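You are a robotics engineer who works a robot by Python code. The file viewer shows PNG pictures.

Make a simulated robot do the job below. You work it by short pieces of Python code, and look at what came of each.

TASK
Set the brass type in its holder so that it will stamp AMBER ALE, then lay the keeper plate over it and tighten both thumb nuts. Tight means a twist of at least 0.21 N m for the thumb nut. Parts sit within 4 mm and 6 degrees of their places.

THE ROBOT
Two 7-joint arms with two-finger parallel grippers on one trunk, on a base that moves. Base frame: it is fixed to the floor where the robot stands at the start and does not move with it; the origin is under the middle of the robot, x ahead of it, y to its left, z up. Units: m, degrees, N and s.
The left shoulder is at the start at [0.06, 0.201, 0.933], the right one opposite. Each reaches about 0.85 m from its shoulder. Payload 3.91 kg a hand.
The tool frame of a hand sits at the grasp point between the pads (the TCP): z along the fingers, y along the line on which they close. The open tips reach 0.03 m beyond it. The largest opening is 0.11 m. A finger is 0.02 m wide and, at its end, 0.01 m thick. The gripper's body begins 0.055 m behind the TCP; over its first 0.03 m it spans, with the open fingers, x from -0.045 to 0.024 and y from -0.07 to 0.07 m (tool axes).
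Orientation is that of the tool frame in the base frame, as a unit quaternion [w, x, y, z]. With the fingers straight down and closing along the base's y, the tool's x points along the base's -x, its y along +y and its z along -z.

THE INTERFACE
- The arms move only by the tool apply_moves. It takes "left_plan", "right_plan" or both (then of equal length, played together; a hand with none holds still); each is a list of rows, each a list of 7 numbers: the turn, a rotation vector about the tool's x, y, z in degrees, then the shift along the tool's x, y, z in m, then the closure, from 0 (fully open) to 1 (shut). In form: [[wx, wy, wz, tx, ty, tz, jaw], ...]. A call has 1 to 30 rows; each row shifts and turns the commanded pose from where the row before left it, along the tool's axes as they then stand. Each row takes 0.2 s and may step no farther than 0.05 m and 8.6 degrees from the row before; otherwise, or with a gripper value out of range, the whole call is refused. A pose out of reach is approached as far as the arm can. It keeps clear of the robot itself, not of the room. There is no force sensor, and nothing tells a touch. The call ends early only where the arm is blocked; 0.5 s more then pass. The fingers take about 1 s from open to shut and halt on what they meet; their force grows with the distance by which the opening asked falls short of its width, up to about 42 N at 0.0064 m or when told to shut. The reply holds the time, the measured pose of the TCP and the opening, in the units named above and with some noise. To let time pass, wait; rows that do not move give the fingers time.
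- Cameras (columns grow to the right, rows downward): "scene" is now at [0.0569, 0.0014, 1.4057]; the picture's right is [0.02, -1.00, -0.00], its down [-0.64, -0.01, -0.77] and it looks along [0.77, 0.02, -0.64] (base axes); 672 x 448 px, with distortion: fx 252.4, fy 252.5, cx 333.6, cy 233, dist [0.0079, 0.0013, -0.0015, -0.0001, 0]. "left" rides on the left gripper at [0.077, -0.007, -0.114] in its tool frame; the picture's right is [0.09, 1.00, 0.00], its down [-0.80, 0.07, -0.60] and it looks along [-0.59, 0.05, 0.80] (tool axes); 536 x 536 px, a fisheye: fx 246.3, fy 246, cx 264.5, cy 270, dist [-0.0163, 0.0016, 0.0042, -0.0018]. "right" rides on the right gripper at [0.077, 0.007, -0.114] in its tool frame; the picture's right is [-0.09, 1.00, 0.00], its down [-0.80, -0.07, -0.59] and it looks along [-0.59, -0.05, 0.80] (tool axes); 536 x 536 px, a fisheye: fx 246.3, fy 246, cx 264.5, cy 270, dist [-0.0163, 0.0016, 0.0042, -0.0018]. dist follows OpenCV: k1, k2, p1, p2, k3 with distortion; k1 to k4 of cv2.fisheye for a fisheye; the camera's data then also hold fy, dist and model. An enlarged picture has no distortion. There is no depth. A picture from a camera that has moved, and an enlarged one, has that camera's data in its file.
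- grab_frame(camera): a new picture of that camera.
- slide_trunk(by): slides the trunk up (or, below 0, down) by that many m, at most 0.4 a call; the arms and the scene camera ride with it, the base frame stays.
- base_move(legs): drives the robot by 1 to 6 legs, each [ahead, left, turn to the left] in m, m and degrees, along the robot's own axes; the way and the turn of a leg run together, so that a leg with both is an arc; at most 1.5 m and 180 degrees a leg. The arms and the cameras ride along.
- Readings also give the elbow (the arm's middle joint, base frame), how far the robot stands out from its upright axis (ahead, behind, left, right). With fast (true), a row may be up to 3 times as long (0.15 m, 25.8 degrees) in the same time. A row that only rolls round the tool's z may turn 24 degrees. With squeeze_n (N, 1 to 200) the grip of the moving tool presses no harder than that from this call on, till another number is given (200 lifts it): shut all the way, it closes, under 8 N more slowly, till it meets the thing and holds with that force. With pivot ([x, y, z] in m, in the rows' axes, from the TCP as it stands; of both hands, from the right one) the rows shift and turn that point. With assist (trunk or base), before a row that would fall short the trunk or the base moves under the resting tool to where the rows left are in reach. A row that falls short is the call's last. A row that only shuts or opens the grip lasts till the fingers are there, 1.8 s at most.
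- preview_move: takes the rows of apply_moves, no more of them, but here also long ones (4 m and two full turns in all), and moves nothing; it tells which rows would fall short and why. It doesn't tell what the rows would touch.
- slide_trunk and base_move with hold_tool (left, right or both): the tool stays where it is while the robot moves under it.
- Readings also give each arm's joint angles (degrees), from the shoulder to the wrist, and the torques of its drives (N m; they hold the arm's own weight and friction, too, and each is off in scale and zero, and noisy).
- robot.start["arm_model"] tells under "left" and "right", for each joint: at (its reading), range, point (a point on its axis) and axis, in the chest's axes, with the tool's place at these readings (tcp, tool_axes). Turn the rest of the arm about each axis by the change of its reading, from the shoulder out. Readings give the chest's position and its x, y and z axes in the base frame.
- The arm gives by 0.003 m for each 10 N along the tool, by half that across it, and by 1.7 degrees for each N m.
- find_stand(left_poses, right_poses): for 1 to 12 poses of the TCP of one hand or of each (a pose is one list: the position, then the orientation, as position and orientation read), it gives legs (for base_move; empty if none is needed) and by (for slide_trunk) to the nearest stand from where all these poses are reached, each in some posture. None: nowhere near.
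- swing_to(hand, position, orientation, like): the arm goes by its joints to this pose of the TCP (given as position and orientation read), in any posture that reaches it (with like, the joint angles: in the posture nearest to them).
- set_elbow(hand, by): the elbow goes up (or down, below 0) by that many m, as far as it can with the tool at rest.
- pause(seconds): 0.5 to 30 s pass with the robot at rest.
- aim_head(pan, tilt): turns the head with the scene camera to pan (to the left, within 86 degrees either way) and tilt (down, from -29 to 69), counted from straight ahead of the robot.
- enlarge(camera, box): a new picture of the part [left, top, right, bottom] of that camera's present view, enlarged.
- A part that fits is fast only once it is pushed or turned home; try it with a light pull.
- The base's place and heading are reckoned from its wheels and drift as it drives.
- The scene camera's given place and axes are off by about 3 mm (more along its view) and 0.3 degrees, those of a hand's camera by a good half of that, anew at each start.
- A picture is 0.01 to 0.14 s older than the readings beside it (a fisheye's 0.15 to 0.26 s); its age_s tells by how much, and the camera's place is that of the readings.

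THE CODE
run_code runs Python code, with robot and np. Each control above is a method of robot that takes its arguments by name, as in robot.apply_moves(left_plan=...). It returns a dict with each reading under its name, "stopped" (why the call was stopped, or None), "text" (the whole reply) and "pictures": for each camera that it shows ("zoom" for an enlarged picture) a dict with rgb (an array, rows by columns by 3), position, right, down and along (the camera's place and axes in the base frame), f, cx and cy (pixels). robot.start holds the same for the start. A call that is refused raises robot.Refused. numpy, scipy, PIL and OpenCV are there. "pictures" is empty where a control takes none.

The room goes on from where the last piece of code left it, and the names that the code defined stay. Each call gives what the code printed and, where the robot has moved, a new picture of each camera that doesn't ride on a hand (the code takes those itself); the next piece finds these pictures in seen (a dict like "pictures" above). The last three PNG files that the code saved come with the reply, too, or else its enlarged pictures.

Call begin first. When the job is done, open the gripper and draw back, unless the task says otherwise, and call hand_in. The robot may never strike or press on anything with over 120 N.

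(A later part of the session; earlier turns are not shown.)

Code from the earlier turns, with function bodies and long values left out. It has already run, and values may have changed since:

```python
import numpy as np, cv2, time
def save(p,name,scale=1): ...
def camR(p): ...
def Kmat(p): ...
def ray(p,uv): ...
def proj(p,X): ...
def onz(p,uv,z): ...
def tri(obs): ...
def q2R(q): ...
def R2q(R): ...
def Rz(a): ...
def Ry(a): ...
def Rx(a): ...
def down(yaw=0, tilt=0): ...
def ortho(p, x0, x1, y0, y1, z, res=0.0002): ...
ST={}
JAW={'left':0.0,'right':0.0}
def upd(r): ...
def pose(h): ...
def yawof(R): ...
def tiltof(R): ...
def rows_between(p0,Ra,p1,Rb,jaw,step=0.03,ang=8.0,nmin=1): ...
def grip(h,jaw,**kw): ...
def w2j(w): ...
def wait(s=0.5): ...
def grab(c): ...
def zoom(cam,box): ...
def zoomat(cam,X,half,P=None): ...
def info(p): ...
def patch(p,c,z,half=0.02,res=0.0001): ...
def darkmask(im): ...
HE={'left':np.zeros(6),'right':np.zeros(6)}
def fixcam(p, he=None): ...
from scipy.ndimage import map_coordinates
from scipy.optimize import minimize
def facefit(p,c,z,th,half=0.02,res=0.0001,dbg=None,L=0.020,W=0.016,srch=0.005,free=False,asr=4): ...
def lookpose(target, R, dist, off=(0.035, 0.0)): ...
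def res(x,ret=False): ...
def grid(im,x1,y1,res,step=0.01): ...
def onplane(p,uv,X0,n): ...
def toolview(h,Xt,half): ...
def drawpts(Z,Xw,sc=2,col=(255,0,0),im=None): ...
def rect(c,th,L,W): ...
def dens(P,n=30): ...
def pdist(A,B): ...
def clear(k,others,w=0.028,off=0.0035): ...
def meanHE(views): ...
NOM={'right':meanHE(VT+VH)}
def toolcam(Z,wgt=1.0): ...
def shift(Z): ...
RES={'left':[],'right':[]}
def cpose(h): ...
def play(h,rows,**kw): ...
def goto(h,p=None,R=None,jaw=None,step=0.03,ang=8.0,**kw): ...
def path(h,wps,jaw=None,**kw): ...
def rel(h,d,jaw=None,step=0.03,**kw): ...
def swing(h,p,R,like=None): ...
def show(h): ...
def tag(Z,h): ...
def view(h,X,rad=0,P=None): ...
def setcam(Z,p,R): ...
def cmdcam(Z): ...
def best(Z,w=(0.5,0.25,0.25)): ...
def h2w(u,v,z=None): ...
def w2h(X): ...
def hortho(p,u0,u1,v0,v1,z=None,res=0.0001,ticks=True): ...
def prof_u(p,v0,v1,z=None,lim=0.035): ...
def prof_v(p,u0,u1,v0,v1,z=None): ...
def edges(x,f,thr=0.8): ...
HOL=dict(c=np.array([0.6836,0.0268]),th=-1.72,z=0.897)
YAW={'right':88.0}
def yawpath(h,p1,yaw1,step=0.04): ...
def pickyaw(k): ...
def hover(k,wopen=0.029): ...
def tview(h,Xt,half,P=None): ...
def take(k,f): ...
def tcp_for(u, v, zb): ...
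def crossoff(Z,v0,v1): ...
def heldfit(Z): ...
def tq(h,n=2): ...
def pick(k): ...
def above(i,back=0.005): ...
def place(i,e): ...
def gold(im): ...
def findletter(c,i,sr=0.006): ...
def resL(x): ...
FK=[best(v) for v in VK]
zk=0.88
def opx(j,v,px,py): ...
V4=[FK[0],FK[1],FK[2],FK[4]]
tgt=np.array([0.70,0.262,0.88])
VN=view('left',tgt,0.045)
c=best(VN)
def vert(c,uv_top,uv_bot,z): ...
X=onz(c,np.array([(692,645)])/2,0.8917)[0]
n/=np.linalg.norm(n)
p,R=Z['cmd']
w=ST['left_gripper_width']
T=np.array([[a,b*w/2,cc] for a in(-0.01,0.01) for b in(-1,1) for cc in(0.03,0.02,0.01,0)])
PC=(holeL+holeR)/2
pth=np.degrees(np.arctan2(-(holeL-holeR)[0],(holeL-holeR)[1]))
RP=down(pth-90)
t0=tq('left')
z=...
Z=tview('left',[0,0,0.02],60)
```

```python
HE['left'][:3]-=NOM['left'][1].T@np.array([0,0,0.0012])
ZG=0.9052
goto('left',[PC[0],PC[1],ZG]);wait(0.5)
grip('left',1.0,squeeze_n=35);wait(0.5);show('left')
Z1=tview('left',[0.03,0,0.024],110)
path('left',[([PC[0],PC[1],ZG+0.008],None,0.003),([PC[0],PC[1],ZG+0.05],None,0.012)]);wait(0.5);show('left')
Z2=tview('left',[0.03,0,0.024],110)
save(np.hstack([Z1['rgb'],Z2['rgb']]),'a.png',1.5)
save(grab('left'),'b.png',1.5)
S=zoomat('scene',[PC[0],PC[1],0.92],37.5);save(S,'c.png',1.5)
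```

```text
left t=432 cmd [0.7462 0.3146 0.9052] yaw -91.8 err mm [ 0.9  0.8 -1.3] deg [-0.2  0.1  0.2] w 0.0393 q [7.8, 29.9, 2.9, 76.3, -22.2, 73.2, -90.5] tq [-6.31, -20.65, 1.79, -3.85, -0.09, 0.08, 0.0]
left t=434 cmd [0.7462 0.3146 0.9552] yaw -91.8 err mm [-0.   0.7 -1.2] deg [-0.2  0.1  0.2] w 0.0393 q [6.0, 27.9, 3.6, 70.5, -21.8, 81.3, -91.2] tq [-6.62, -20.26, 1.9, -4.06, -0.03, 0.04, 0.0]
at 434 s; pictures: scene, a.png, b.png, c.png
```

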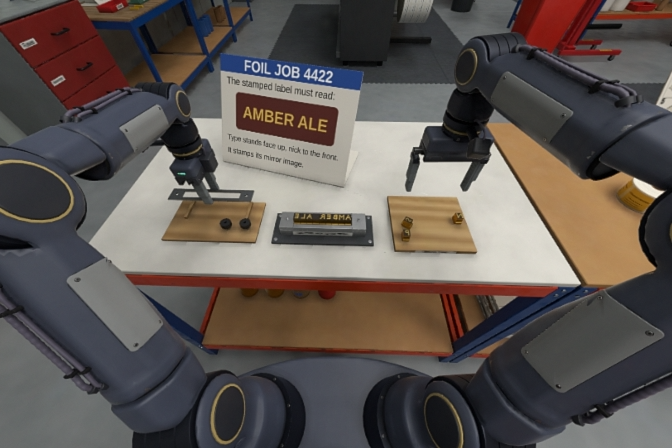

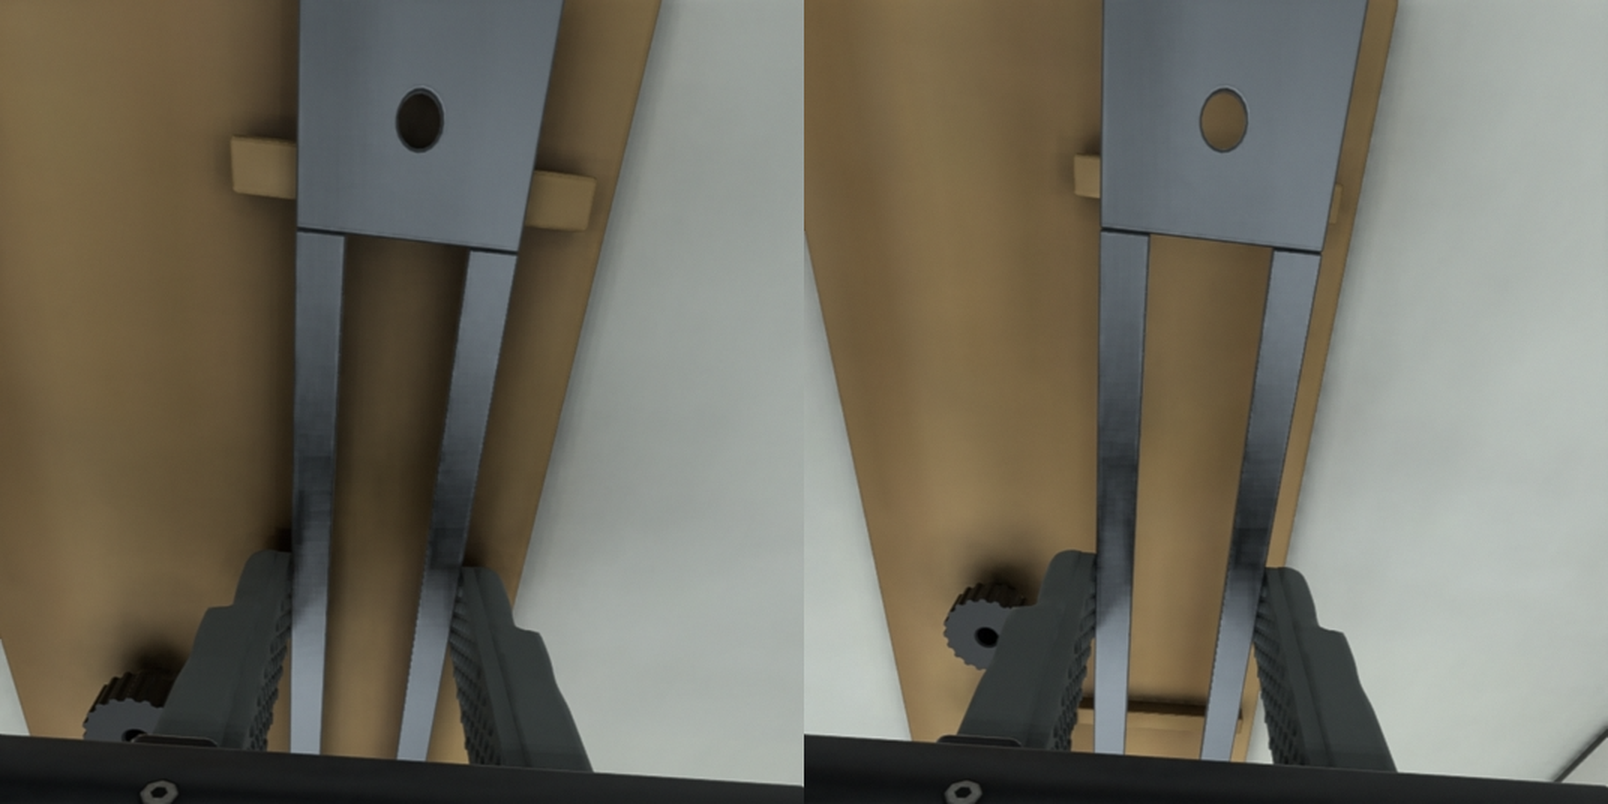

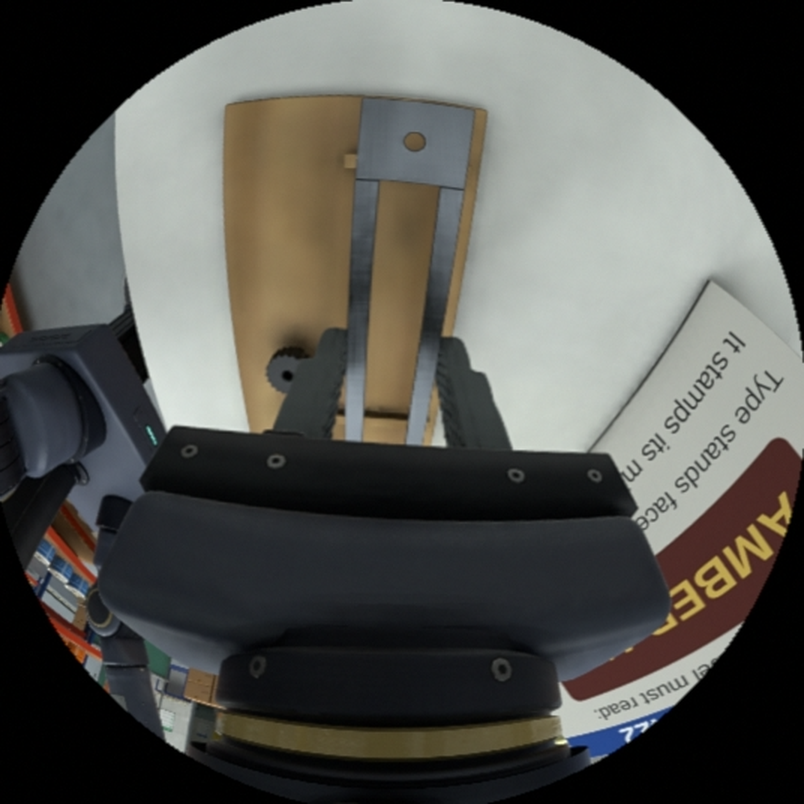

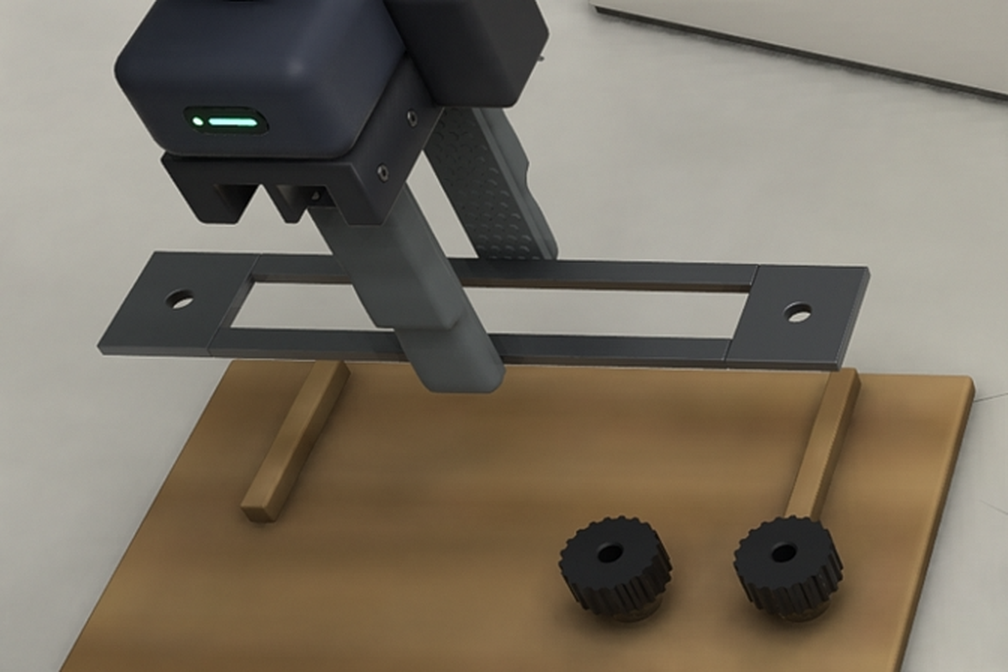

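```python
RH=down(HOL['th']-90);YAW['left']=HOL['th']-90
pu,pv=-0.0012,0.0
path('left',[([PC[0],PC[1],0.985],None,0.02),(h2w(pu,pv,0.985),RH,0.025),(h2w(pu,pv,0.948),None,0.008)]);wait(0.5);show('left')
def platecheck():
    ZA=tview('left',[0.075,0,0.03],55);ZB=tview('left',[0.0,0,0.03],70);zt=ZA['cmd'][0][2]-0.024
    for Z,vs in[(ZA,[0.10,0.082,0.06]),(ZB,[0.03,-0.015,-0.04])]:
        c=cmdcam(Z)
        for v in vs:
            print(v,'plate',[(float(a),b) for a,b in edges(*prof_u(c,v-0.003,v+0.003,zt),2.0) if 17<abs(a)<22 or 9<abs(a)<13],'holder',[(float(a),b) for a,b in edges(*prof_u(c,v-0.003,v+0.003,0.8995),1.0) if 23.5<abs(a)<29])
    return ZA,ZB
ZA,ZB=platecheck();save(ZA,'a.png',2);save(ZB,'b.png',2)
S=zoomat('scene',h2w(0,0.0,0.91),37.5);save(S,'c.png',2)
```

```text
left t=439 cmd [0.6843 0.0268 0.948 ] yaw -91.7 err mm [0.9 1.  0.7] deg [-0.2  0.1  0.1] w 0.0393 q [-23.4, 34.0, 10.7, 81.7, -23.1, 77.2, -51.1] tq [-6.33, -18.95, 2.21, -4.13, -0.05, 0.09, 0.0]
0.1 plate [(20.7, 5.9), (20.25, 10.5), (19.05, -12.2), (18.65, 6.1), (-20.4, 2.4), (-20.9, -4.5), (-21.25, 2.3)] holder [(25.5, 5.6), (25.0, 9.9), (23.55, -11.9), (-23.7, 1.4), (-25.55, 1.3), (-26.4, 4.4), (-27.15, -7.3)]
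0.082 plate [(20.35, 12.3), (19.0, -14.2), (18.65, 6.9), (-20.4, 2.7), (-20.95, -5.2)] holder [(25.1, 11.0), (23.55, -13.0), (-23.7, 1.8), (-26.35, 4.2), (-26.75, -3.5), (-27.2, -6.8)]
0.06 plate [(20.25, 12.3), (19.0, -13.0), (18.6, 6.6), (10.2, -7.0), (9.2, -4.3), (-11.1, 2.3), (-12.6, 6.5), (-20.95, -4.4), (-21.3, 6.2)] holder [(25.0, 11.1), (-23.75, 5.1), (-26.3, 2.1), (-26.8, -9.1)]
0.03 plate [(20.25, 7.4), (19.8, -4.7), (19.0, -3.0), (18.65, 2.0), (10.2, -2.6), (-10.95, 3.7), (-12.6, 3.0), (-20.5, 2.5), (-20.9, -2.7), (-21.25, 4.1)] holder [(25.0, 7.2), (24.5, -3.3), (-23.75, 5.9), (-26.15, 2.2), (-26.8, -8.0)]
-0.015 plate [(20.15, 10.6), (19.0, -10.1), (18.6, 5.4), (10.25, -7.4), (9.15, -3.5), (-11.15, 3.4), (-12.55, 7.9), (-20.85, -6.8), (-21.25, 14.6)] holder []
-0.04 plate [(20.15, 8.9), (18.95, -8.4), (18.55, 5.2), (10.25, -7.7), (9.45, -2.5), (-11.05, 4.7), (-12.55, 7.5), (-20.85, -6.1), (-21.25, 9.4)] holder [(24.9, 8.5), (-23.7, 11.4), (-26.1, -9.5), (-26.85, -2.7)]
at 439 s; pictures: scene, a.png, b.png, c.png
```

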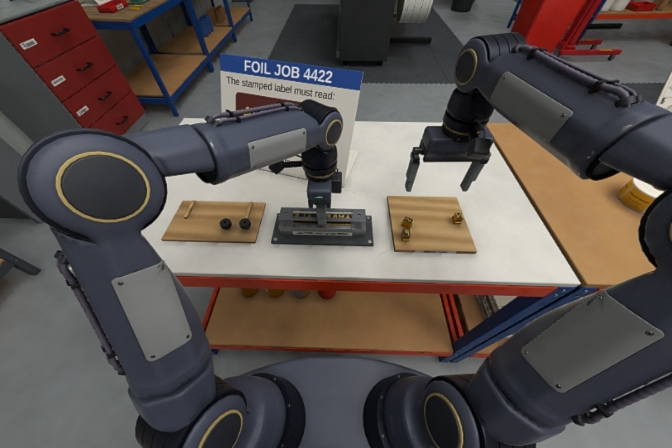

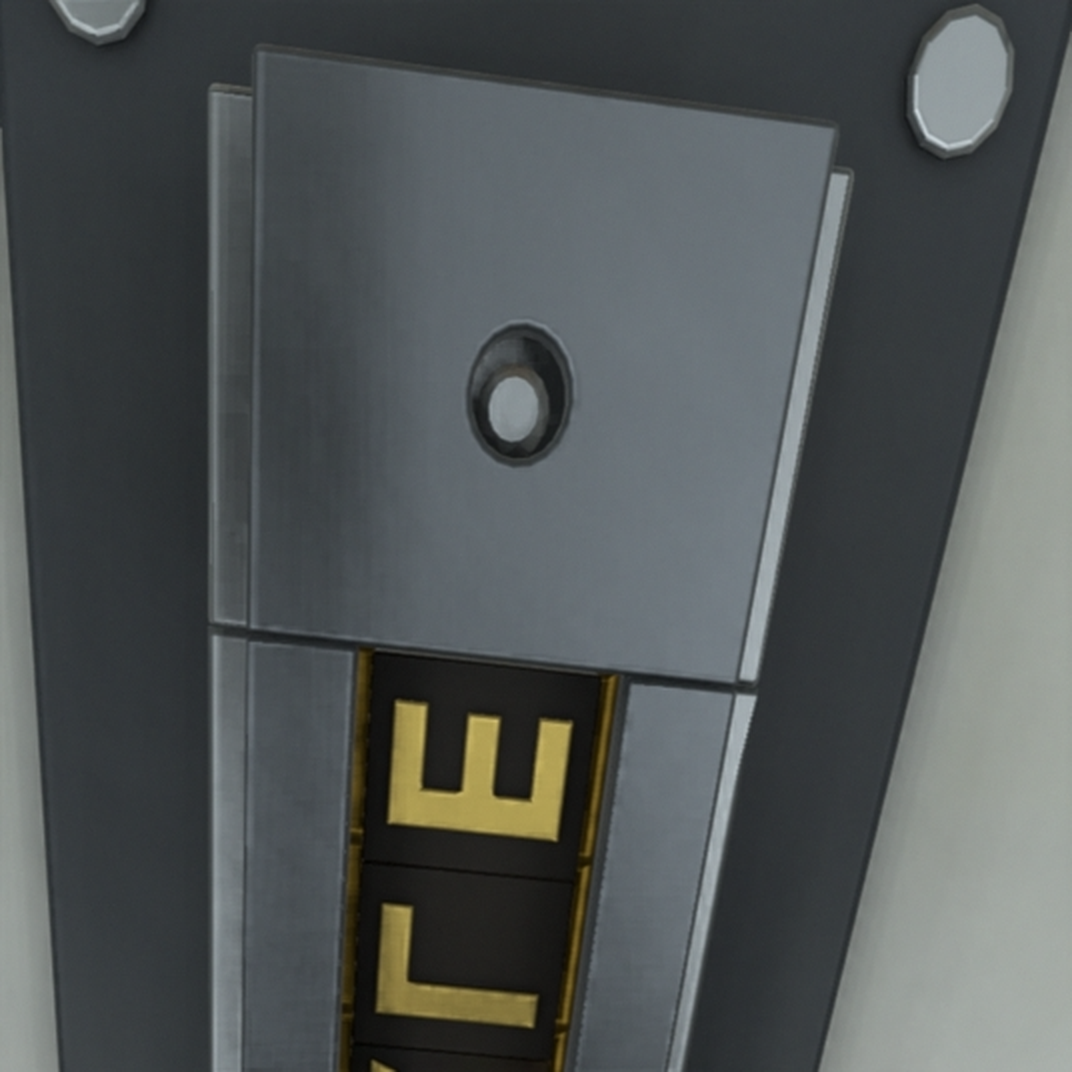

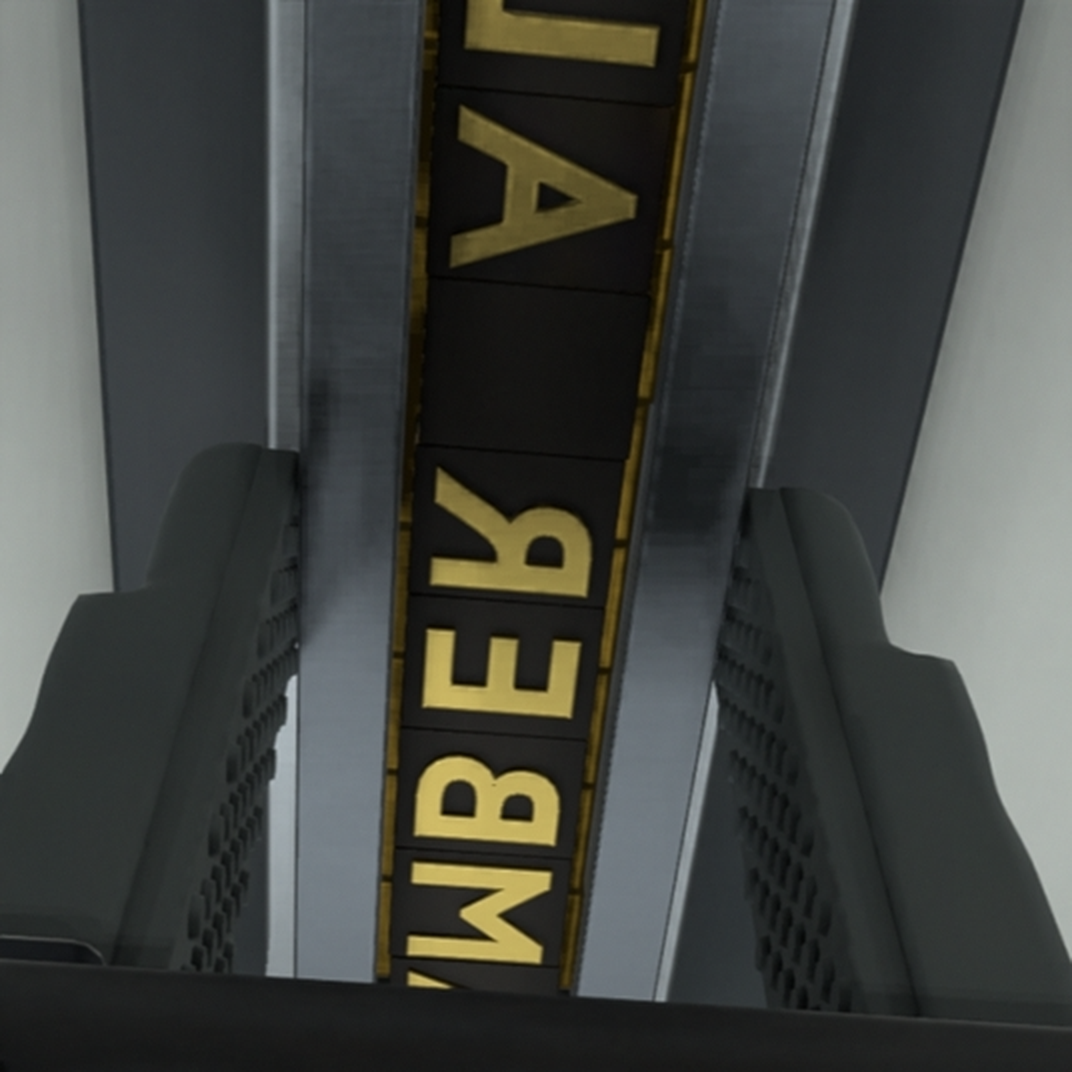

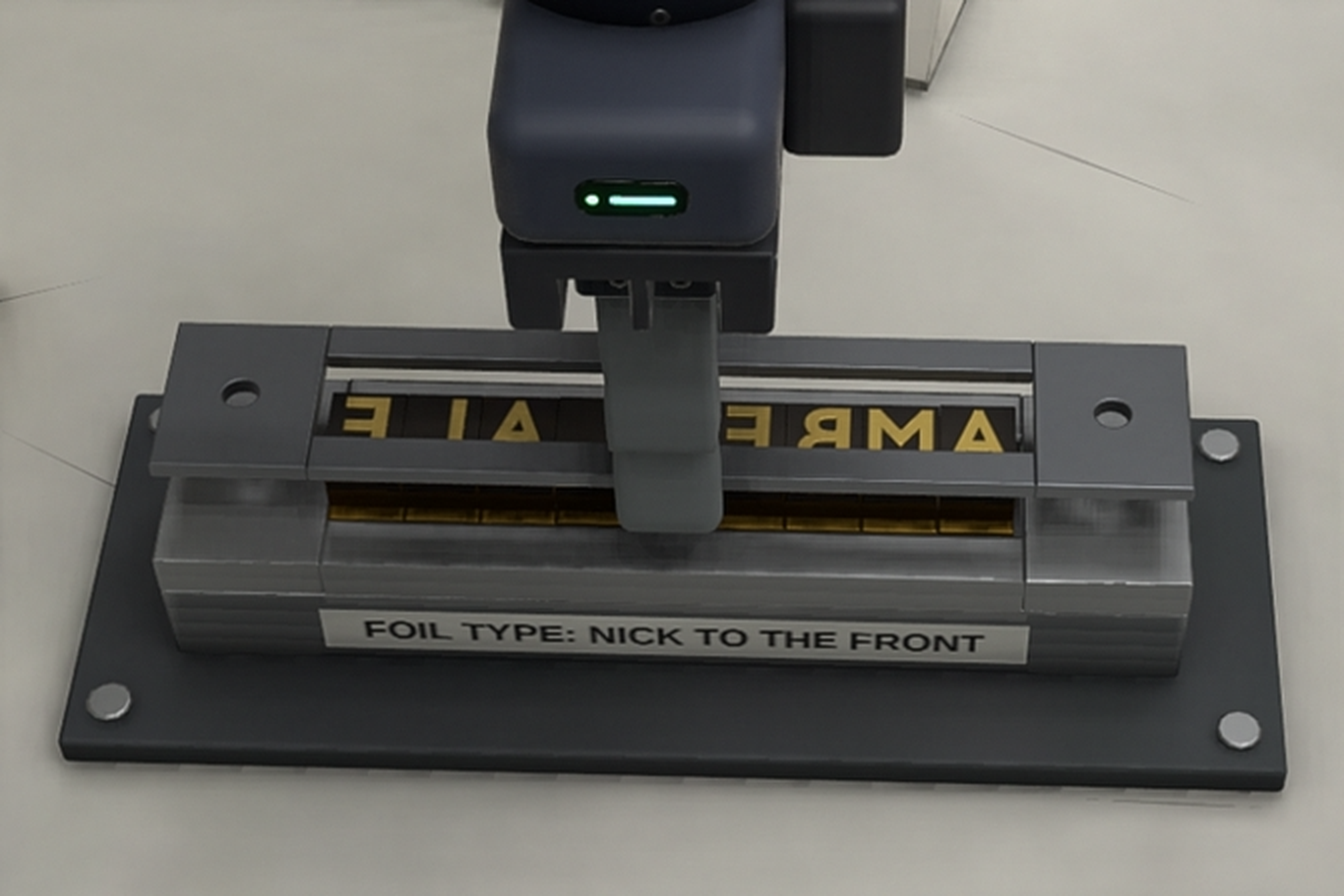

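```python
c=cmdcam(ZA);hh=w2h(onz(c,(520/2,393/2),0.924))[0];ss=w2h(onz(c,(513/2,409/2),0.909))[0];print(hh*1e3,ss*1e3)
pu+=(ss-hh)[0];pv+=(ss-hh)[1]+0.0002;print(pu,pv)
assert np.linalg.norm(ss-hh)<0.002
goto('left',h2w(pu,pv,0.9445),None,step=0.002);t0=tq('left');ims=[]
for z in[0.941,0.938,0.935,0.9325,0.931,0.9298,0.9286]:
    goto('left',h2w(pu,pv,z),None,step=0.0015);t=tq('left');print(z,(t-t0).round(2))
    ims.append(tview('left',[0.08,0,0.03],35)['rgb'])
    if t[1]-t0[1]>1.0 or abs(t[5]-t0[5])>0.35: print('contact');break
save(np.hstack([ims[0],ims[len(ims)//2],ims[-1]]),'a.png')
S=zoomat('scene',h2w(0,0.0,0.91),37.5);save(S,'c.png',2)
```

```text
[-1.0559 90.6288] [-0.8676 90.938 ]
-0.0010116955845125854 0.0005092466086645623
0.941 [ 0.04 -0.05 -0.03  0.04  0.01  0.   -0.01]
0.938 [ 0.01  0.04 -0.07  0.1   0.01  0.01  0.  ]
0.935 [-0.04  0.11 -0.01  0.1   0.01 -0.01  0.  ]
0.9325 [ 0.02  0.06 -0.01  0.11  0.01  0.01  0.  ]
0.931 [ 0.02  0.02 -0.03  0.11  0.01  0.   -0.01]
0.9298 [ 1.37  2.5  -0.85  0.87 -0.13  0.07 -0.01]
contact
at 451 s; pictures: scene, a.png, c.png
```

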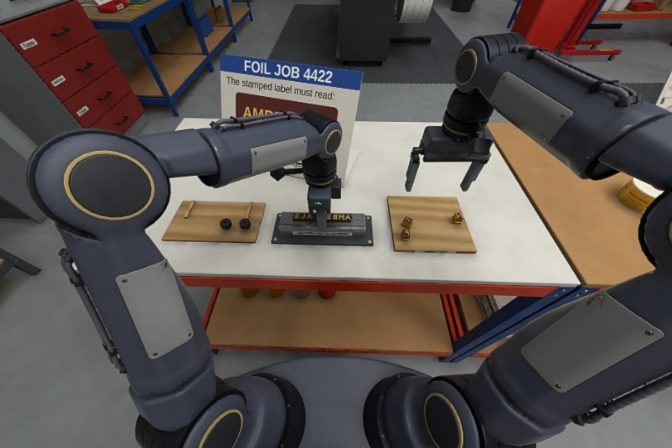

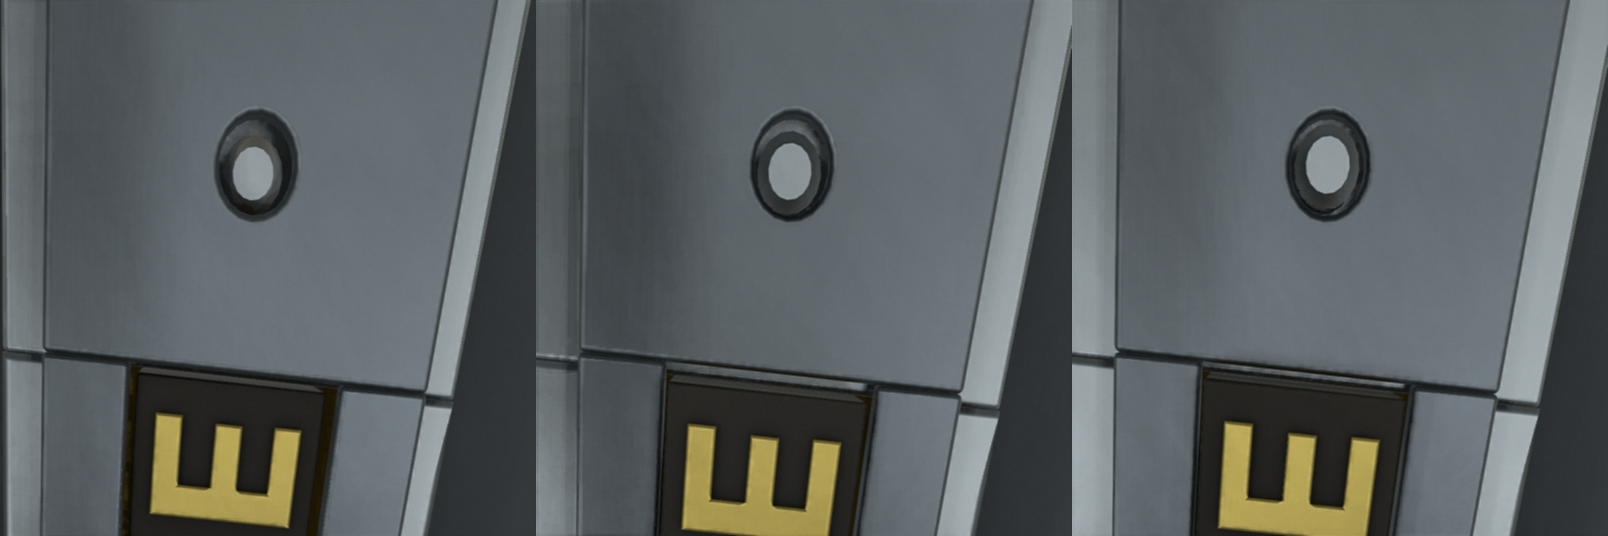

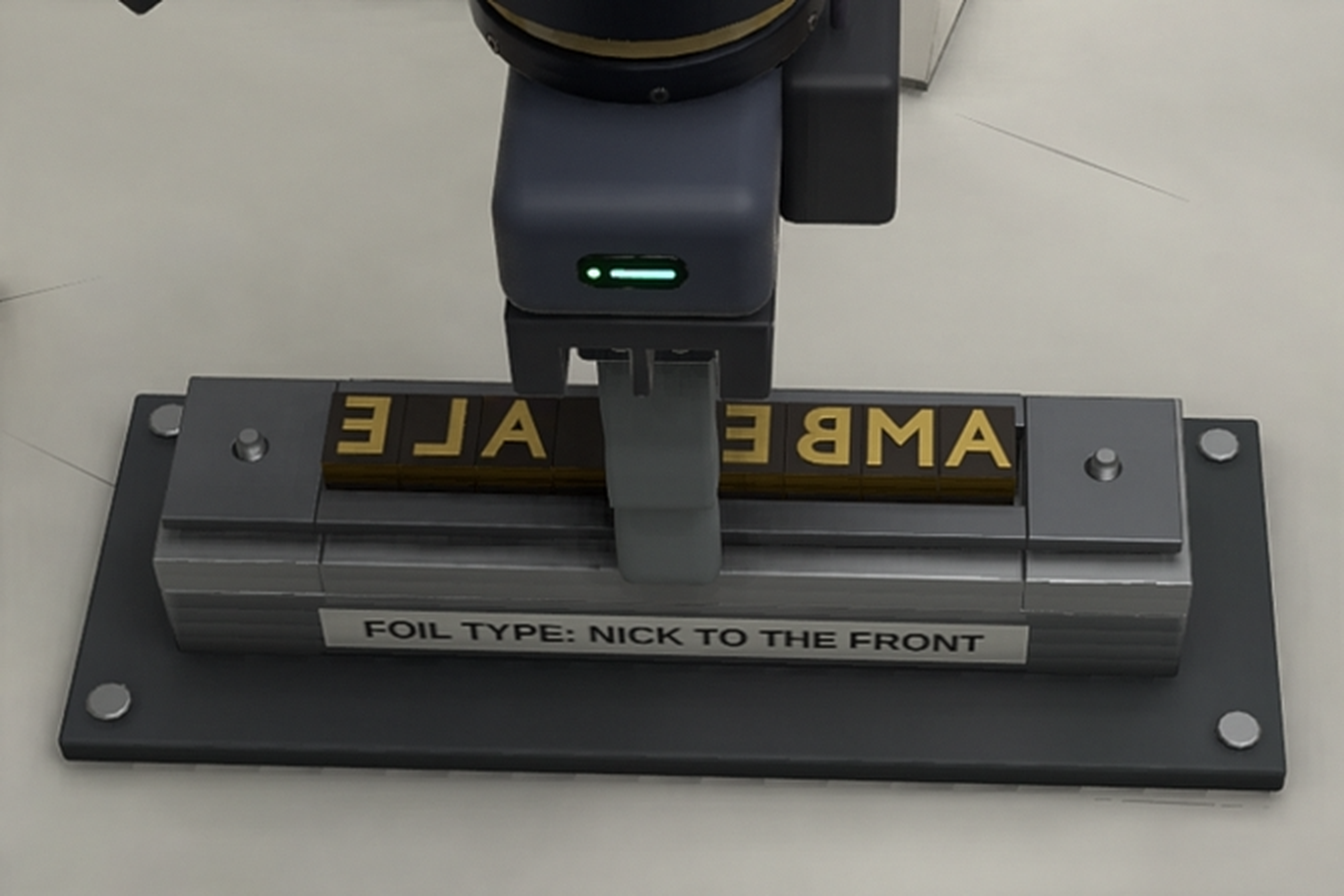

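```python
goto('left',h2w(pu,pv,0.9312));wait(0.5)
grip('left',w2j(0.050));wait(0.5)
path('left',[(h2w(pu,pv,0.945),None,0.005),(h2w(pu,pv,0.975),None,0.015)]);wait(0.5)
VS=[view('left',h2w(0,0.09,0.905),0.03)]
yawpath('left',h2w(-0.01,0.09,0.975),0);wait(0.5);VS.append(view('left',h2w(0,0.09,0.905),0.03))
goto('left',h2w(-0.03,0.09,0.965),down(0,25));wait(0.5);VS.append(view('left',h2w(0,0.09,0.905),0.03))
save(np.hstack([v['rgb'] for v in VS]),'a.png')
goto('left',[0.68,0.23,0.99],down(0))
S=zoomat('scene',h2w(0,0.0,0.91),37.5);save(S,'c.png',2)
```

```text
at 462 s; pictures: scene, a.png, c.png
```

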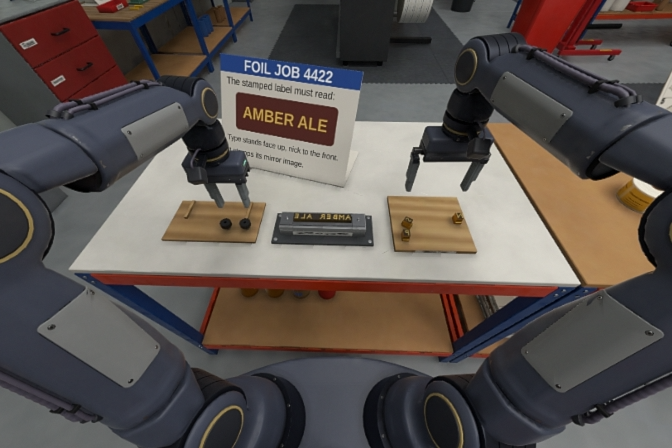

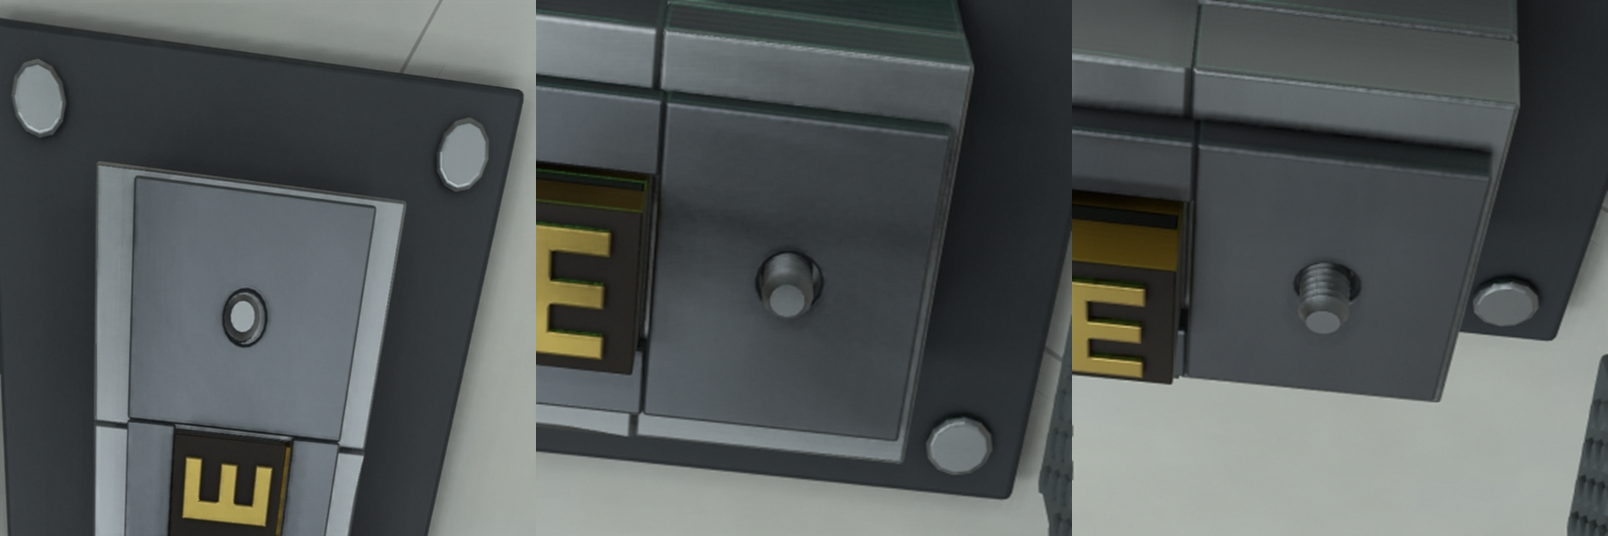

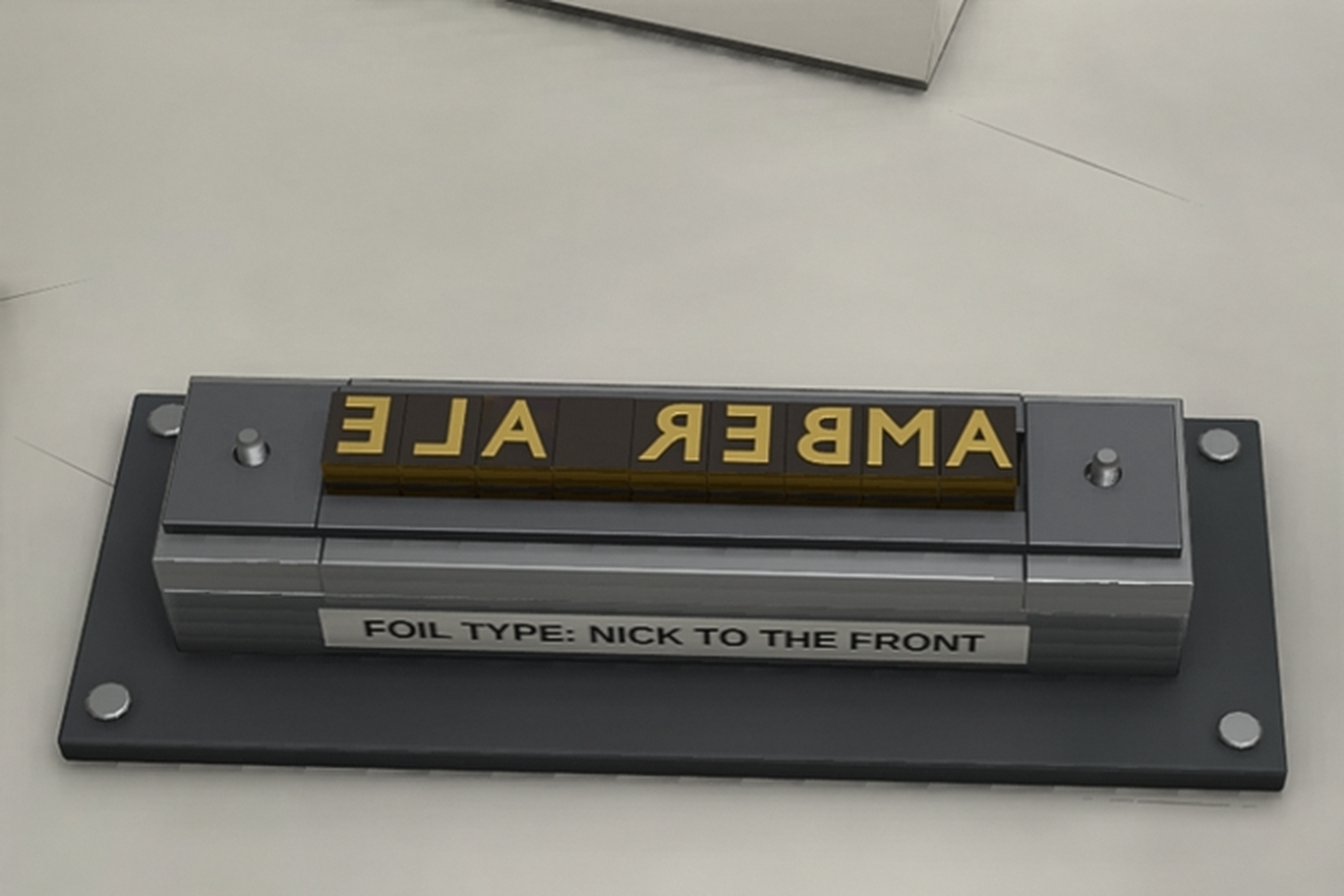

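```python
lib11 = r'''
def circfit(c,ctr,z,r,sign=1,srch=0.003,half=0.018,res=0.00005,dbg=None,d=0.00025,rfree=True):
    # sign=+1: darker inside than outside
    im=patch(c,ctr,z,half,res);F=cv2.GaussianBlur(im.astype(np.float32).mean(2),(0,0),1.5)
    a=np.linspace(0,2*np.pi,72,endpoint=False);U=np.c_[np.cos(a),np.sin(a)]
    def s(x,rr):
        Q=U*rr+np.array(x[:2])*1e-3
        return map_coordinates(F,[(half-Q[:,0])/res,(half-Q[:,1])/res],order=1,mode='nearest')
    def cost(x):
        rr=x[2]*1e-3 if len(x)>2 else r
        return sign*np.tanh((s(x,rr-d)-s(x,rr+d))/15).mean()
    g=np.arange(-srch*1e3,srch*1e3+.01,0.2);b=min((cost([x,y]),x,y) for x in g for y in g)
    x0=[b[1],b[2]]+([r*1e3] if rfree else [])
    o=minimize(cost,x0,method='Nelder-Mead',options=dict(xatol=0.005,fatol=1e-5,initial_simplex=np.vstack([x0]+[np.array(x0)+np.eye(len(x0))[i]*0.15 for i in range(len(x0))])))
    x=o.x;rr=x[2]*1e-3 if rfree else r
    if dbg is not None:
        im=np.clip(im.astype(np.float32)*1.8,0,255).astype(np.uint8);cc=(int((half-x[1]*1e-3)/res),int((half-x[0]*1e-3)/res))
        cv2.circle(im,cc,int(rr/res),(255,0,0),1);cv2.circle(im,cc,int(0.014/res),(0,255,0),1);dbg.append(im)
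    return np.array(ctr[:2])+x[:2]*1e-3,rr,-o.fun
'''
open('lib11.py','w').write(lib11); exec(lib11)
ZN=0.8912
print(np.mean(RES['left'][-12:],0).round(2))
swing('left',[0.686,0.227,0.99],down(45),like=[-18,18,-10,82,-15,82,60]);YAW['left']=45
JAW['left']=w2j(0.040)
yawpath('left',[nutR[0],nutR[1],0.96],90);goto('left',[nutR[0],nutR[1],0.94],None,step=0.01);wait(0.5);show('left')
Z=view('left',nutR,0.022);dbg=[]
f=circfit(cmdcam(Z),nutR,ZN,0.004,dbg=dbg);print(f,(f[0]-nutR[:2])*1e3);save(dbg[0],'a.png');save(Z,'b.png',1.5)
```

```text
[ 0.62  0.02 -0.98 -0.17  0.09  0.05]
left t=466 cmd [0.6863 0.2272 0.94  ] yaw 90.0 err mm [-0.5 -1.  -0.2] deg [-0.2  0.2 -0.2] w 0.0397 q [-20.3, 20.9, -18.1, 90.0, -14.2, 71.8, 97.9] tq [-5.21, -13.52, 1.17, -4.02, -0.01, 0.05, 0.0]
(array([0.6861, 0.2285]), np.float64(0.004004043417759515), np.float64(0.44342631101608276)) [-0.1461  1.3166]
at 466 s; pictures: scene, a.png, b.png
```

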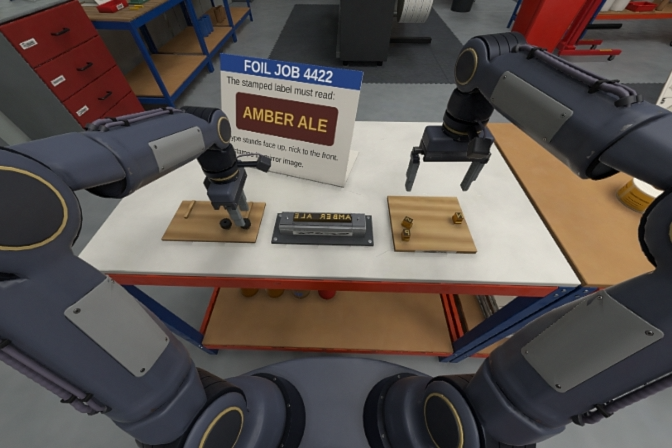

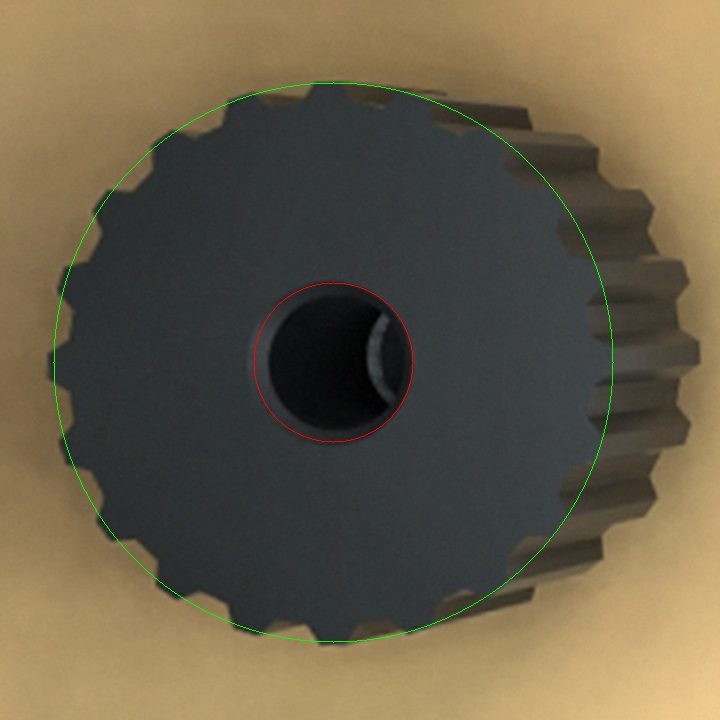

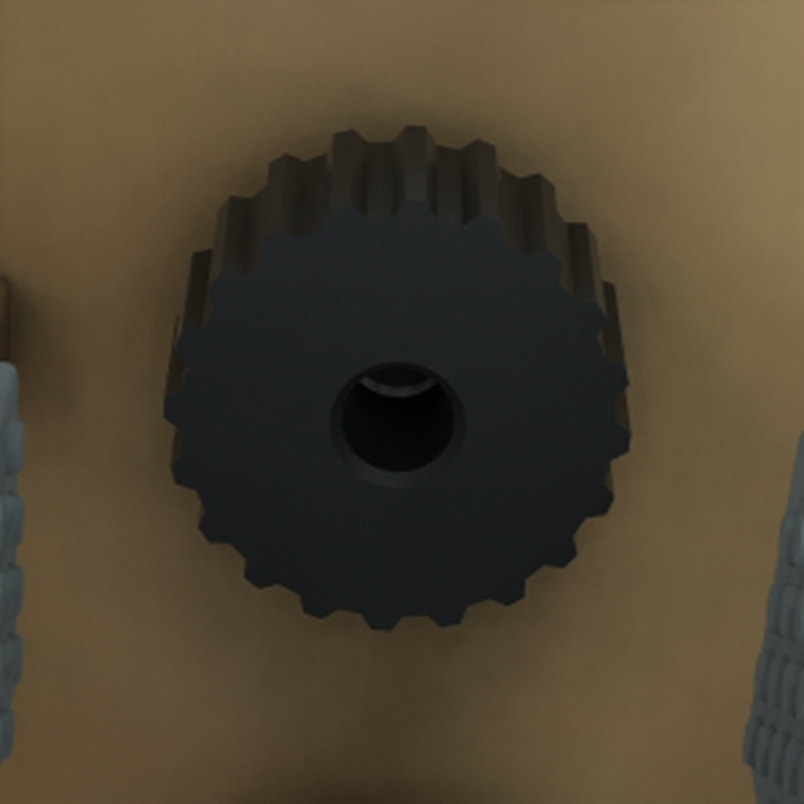

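```python
ZGN=0.913
def takenut(ctr):
    path('left',[([*ctr,0.928],None,0.008),([*ctr,ZGN],None,0.005)]);wait(0.5)
    Z0=tview('left',[0,0,0.024],40)
    grip('left',1.0,squeeze_n=35);wait(0.5);show('left')
    path('left',[([*ctr,ZGN+0.008],None,0.004),([*ctr,0.975],None,0.015)]);wait(0.5)
    Z=tview('left',[0,0,0.024],40);p,R=Z['cmd'];dbg=[]
    f=circfit(cmdcam(Z),p,p[2]-0.021,0.0042,dbg=dbg);o=R.T@(np.r_[f[0],p[2]]-p);print('nut in tool',o*1e3,f[1:])
    save(np.hstack([Z0['rgb'],Z['rgb'],cv2.resize(dbg[0],(536,536))]),'a.png')
    return o
no=takenut(f[0]+[-0.0001,-0.00025])
```

```text
left t=470 cmd [0.686  0.2282 0.913 ] yaw 90.0 err mm [ 1.2 -0.3  0.4] deg [-0.2  0.  -0.2] w 0.0265 q [-19.2, 22.4, -18.4, 93.0, -14.2, 66.9, 97.7] tq [-5.32, -14.16, 1.05, -3.72, 0.0, 0.06, 0.0]
nut in tool [0.0839 0.1596 0.    ] (np.float64(0.004022933669329409), np.float64(0.45060285925865173))
at 472 s; pictures: scene, a.png
```

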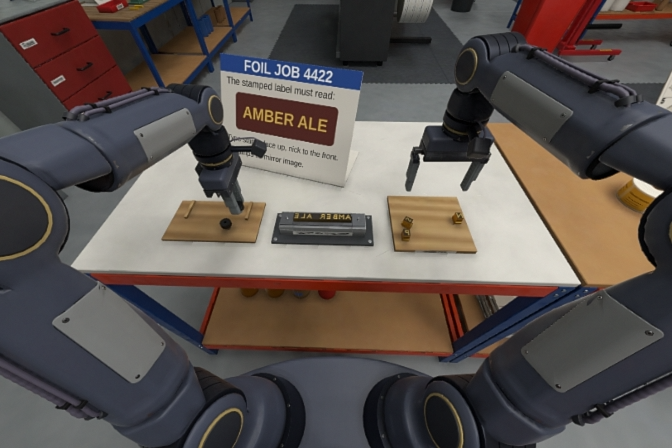

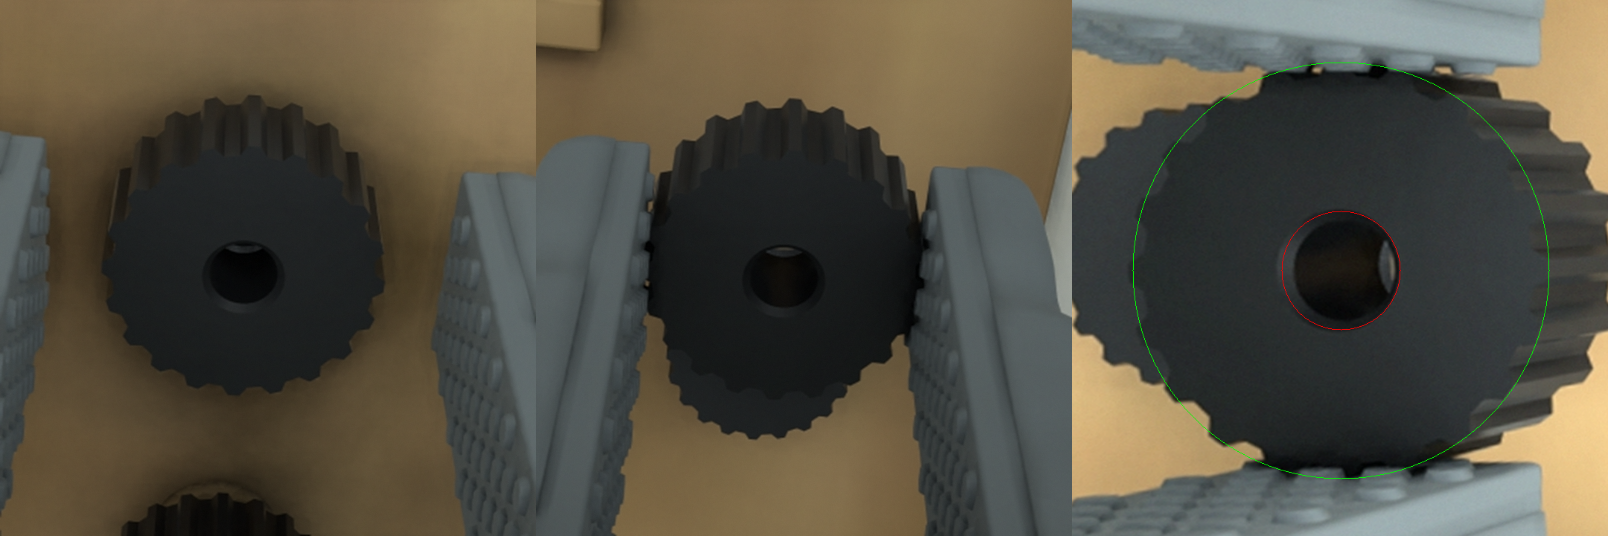

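```python
goto('right',[0.64,-0.38,1.08],down(0))
ZSTUD=0.9105
def studlook(sv,z=0.979):
    X=h2w(-0.0009,sv,ZSTUD);wait(0.5)
    Z=view('left',X,0.015);dbg=[];c=cmdcam(Z)
    f=circfit(c,X,ZSTUD,0.0019,sign=-1,half=0.012,srch=0.002,dbg=dbg);print('stud top',w2h(f[0])*1e3,f[1:])
    return Z,f[0],dbg[0]
SV=-0.0893
yawpath('left',h2w(-0.0009,SV,0.995),100);goto('left',h2w(-0.0009,SV,0.979),None,step=0.008);show('left')
Z,sx,d=studlook(SV);save(Z,'a.png',1.5);save(d,'b.png',1.5)
```

```text
left t=477 cmd [ 0.6819 -0.0625  0.979 ] yaw 100.0 err mm [-0.7  0.9  0.9] deg [ 0.1  0.2 -0.3] w 0.0265 q [-45.9, 42.7, -11.7, 66.9, -8.1, 83.3, 138.0] tq [-5.51, -19.62, 0.38, -3.99, -0.02, -0.02, -0.01]
stud top [ -0.824  -89.7732] (np.float64(0.002081896045438127), np.float64(0.6593907475471497))
at 478 s; pictures: scene, a.png, b.png
```

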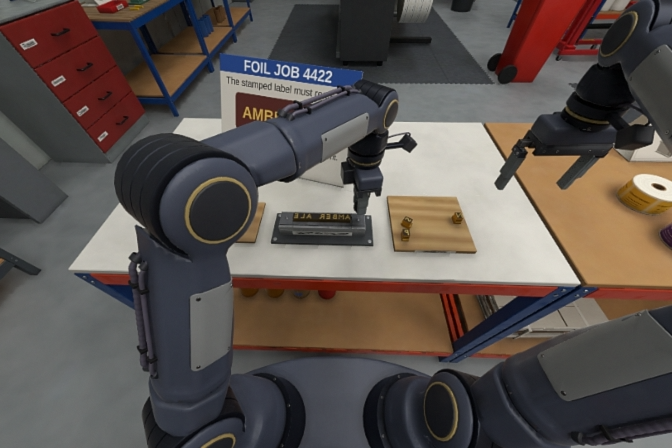

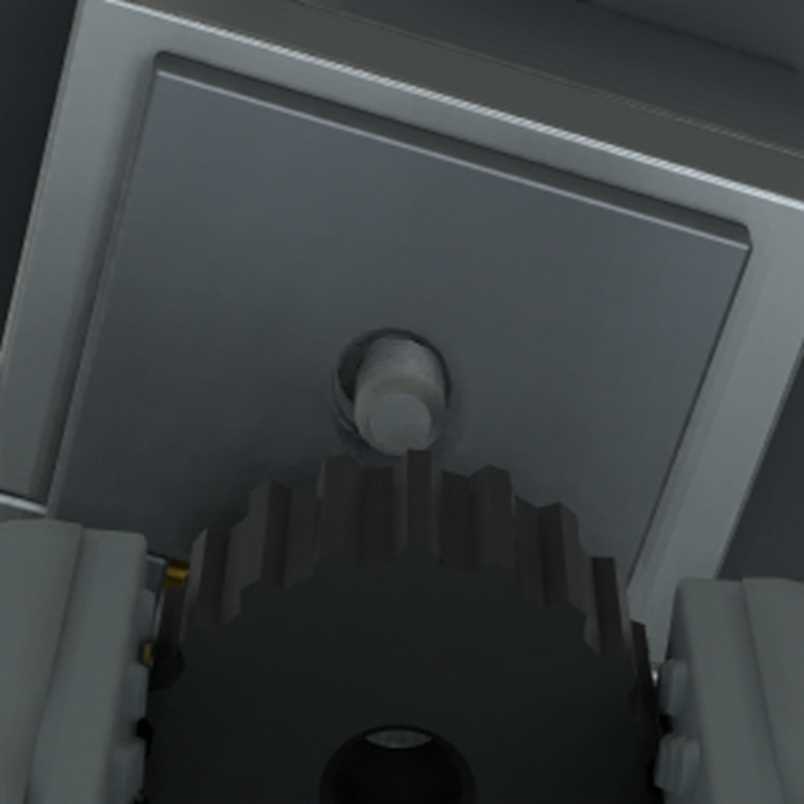

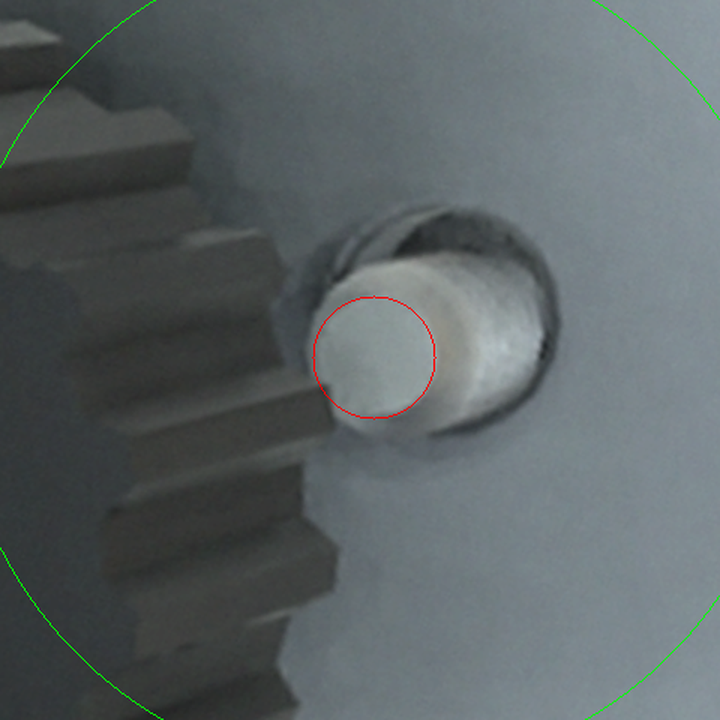

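```python
AX=sx-(cpose('left')[1]@no)[:2]*0.5
path('left',[([*AX,0.965],None,0.005),([*AX,0.958],None,0.003)]);t0=tq('left',3);show('left')
for z in np.arange(0.9565,0.946,-0.001):
    goto('left',[*AX,z]);t=tq('left');print(round(z,4),(t-t0).round(2),((pose('left')[0]-cpose('left')[0])*1e3).round(1))
    if t[1]-t0[1]>1.5: break
S=zoomat('scene',h2w(0,SV,0.915),25);save(S,'c.png',1.5)
save(tview('left',[0.01,0,0.03],45),'a.png',1.5)
```

```text
left t=481 cmd [ 0.6821 -0.0629  0.958 ] yaw 100.0 err mm [-0.5  0.   0. ] deg [ 0.2 -0.1  0.2] w 0.0265 q [-45.8, 43.2, -12.1, 70.0, -8.2, 79.4, 138.7] tq [-5.81, -19.72, 0.5, -4.18, -0.02, 0.06, 0.0]
0.9565 [-0.05  0.09  0.02  0.01 -0.01  0.   -0.  ] [-0.2 -0.4 -0.2]
0.9555 [ 0.   -0.02 -0.09  0.   -0.01 -0.01 -0.01] [ 0.2 -0.3  0.3]
0.9545 [-0.04 -0.07 -0.05  0.   -0.02 -0.01  0.  ] [-0.6 -0.2 -0.5]
0.9535 [ 0.03  0.04 -0.05  0.02 -0.02 -0.02 -0.  ] [ 0.  -0.4  0.7]
0.9525 [ 0.31 -0.56 -0.28 -0.17 -0.18  0.04  0.  ] [ 0.   0.1 -1. ]
0.9515 [ 0.55  1.66 -0.23  0.54 -0.05  0.05  0.  ] [0.  0.1 0. ]
at 489 s; pictures: scene, c.png, a.png
```

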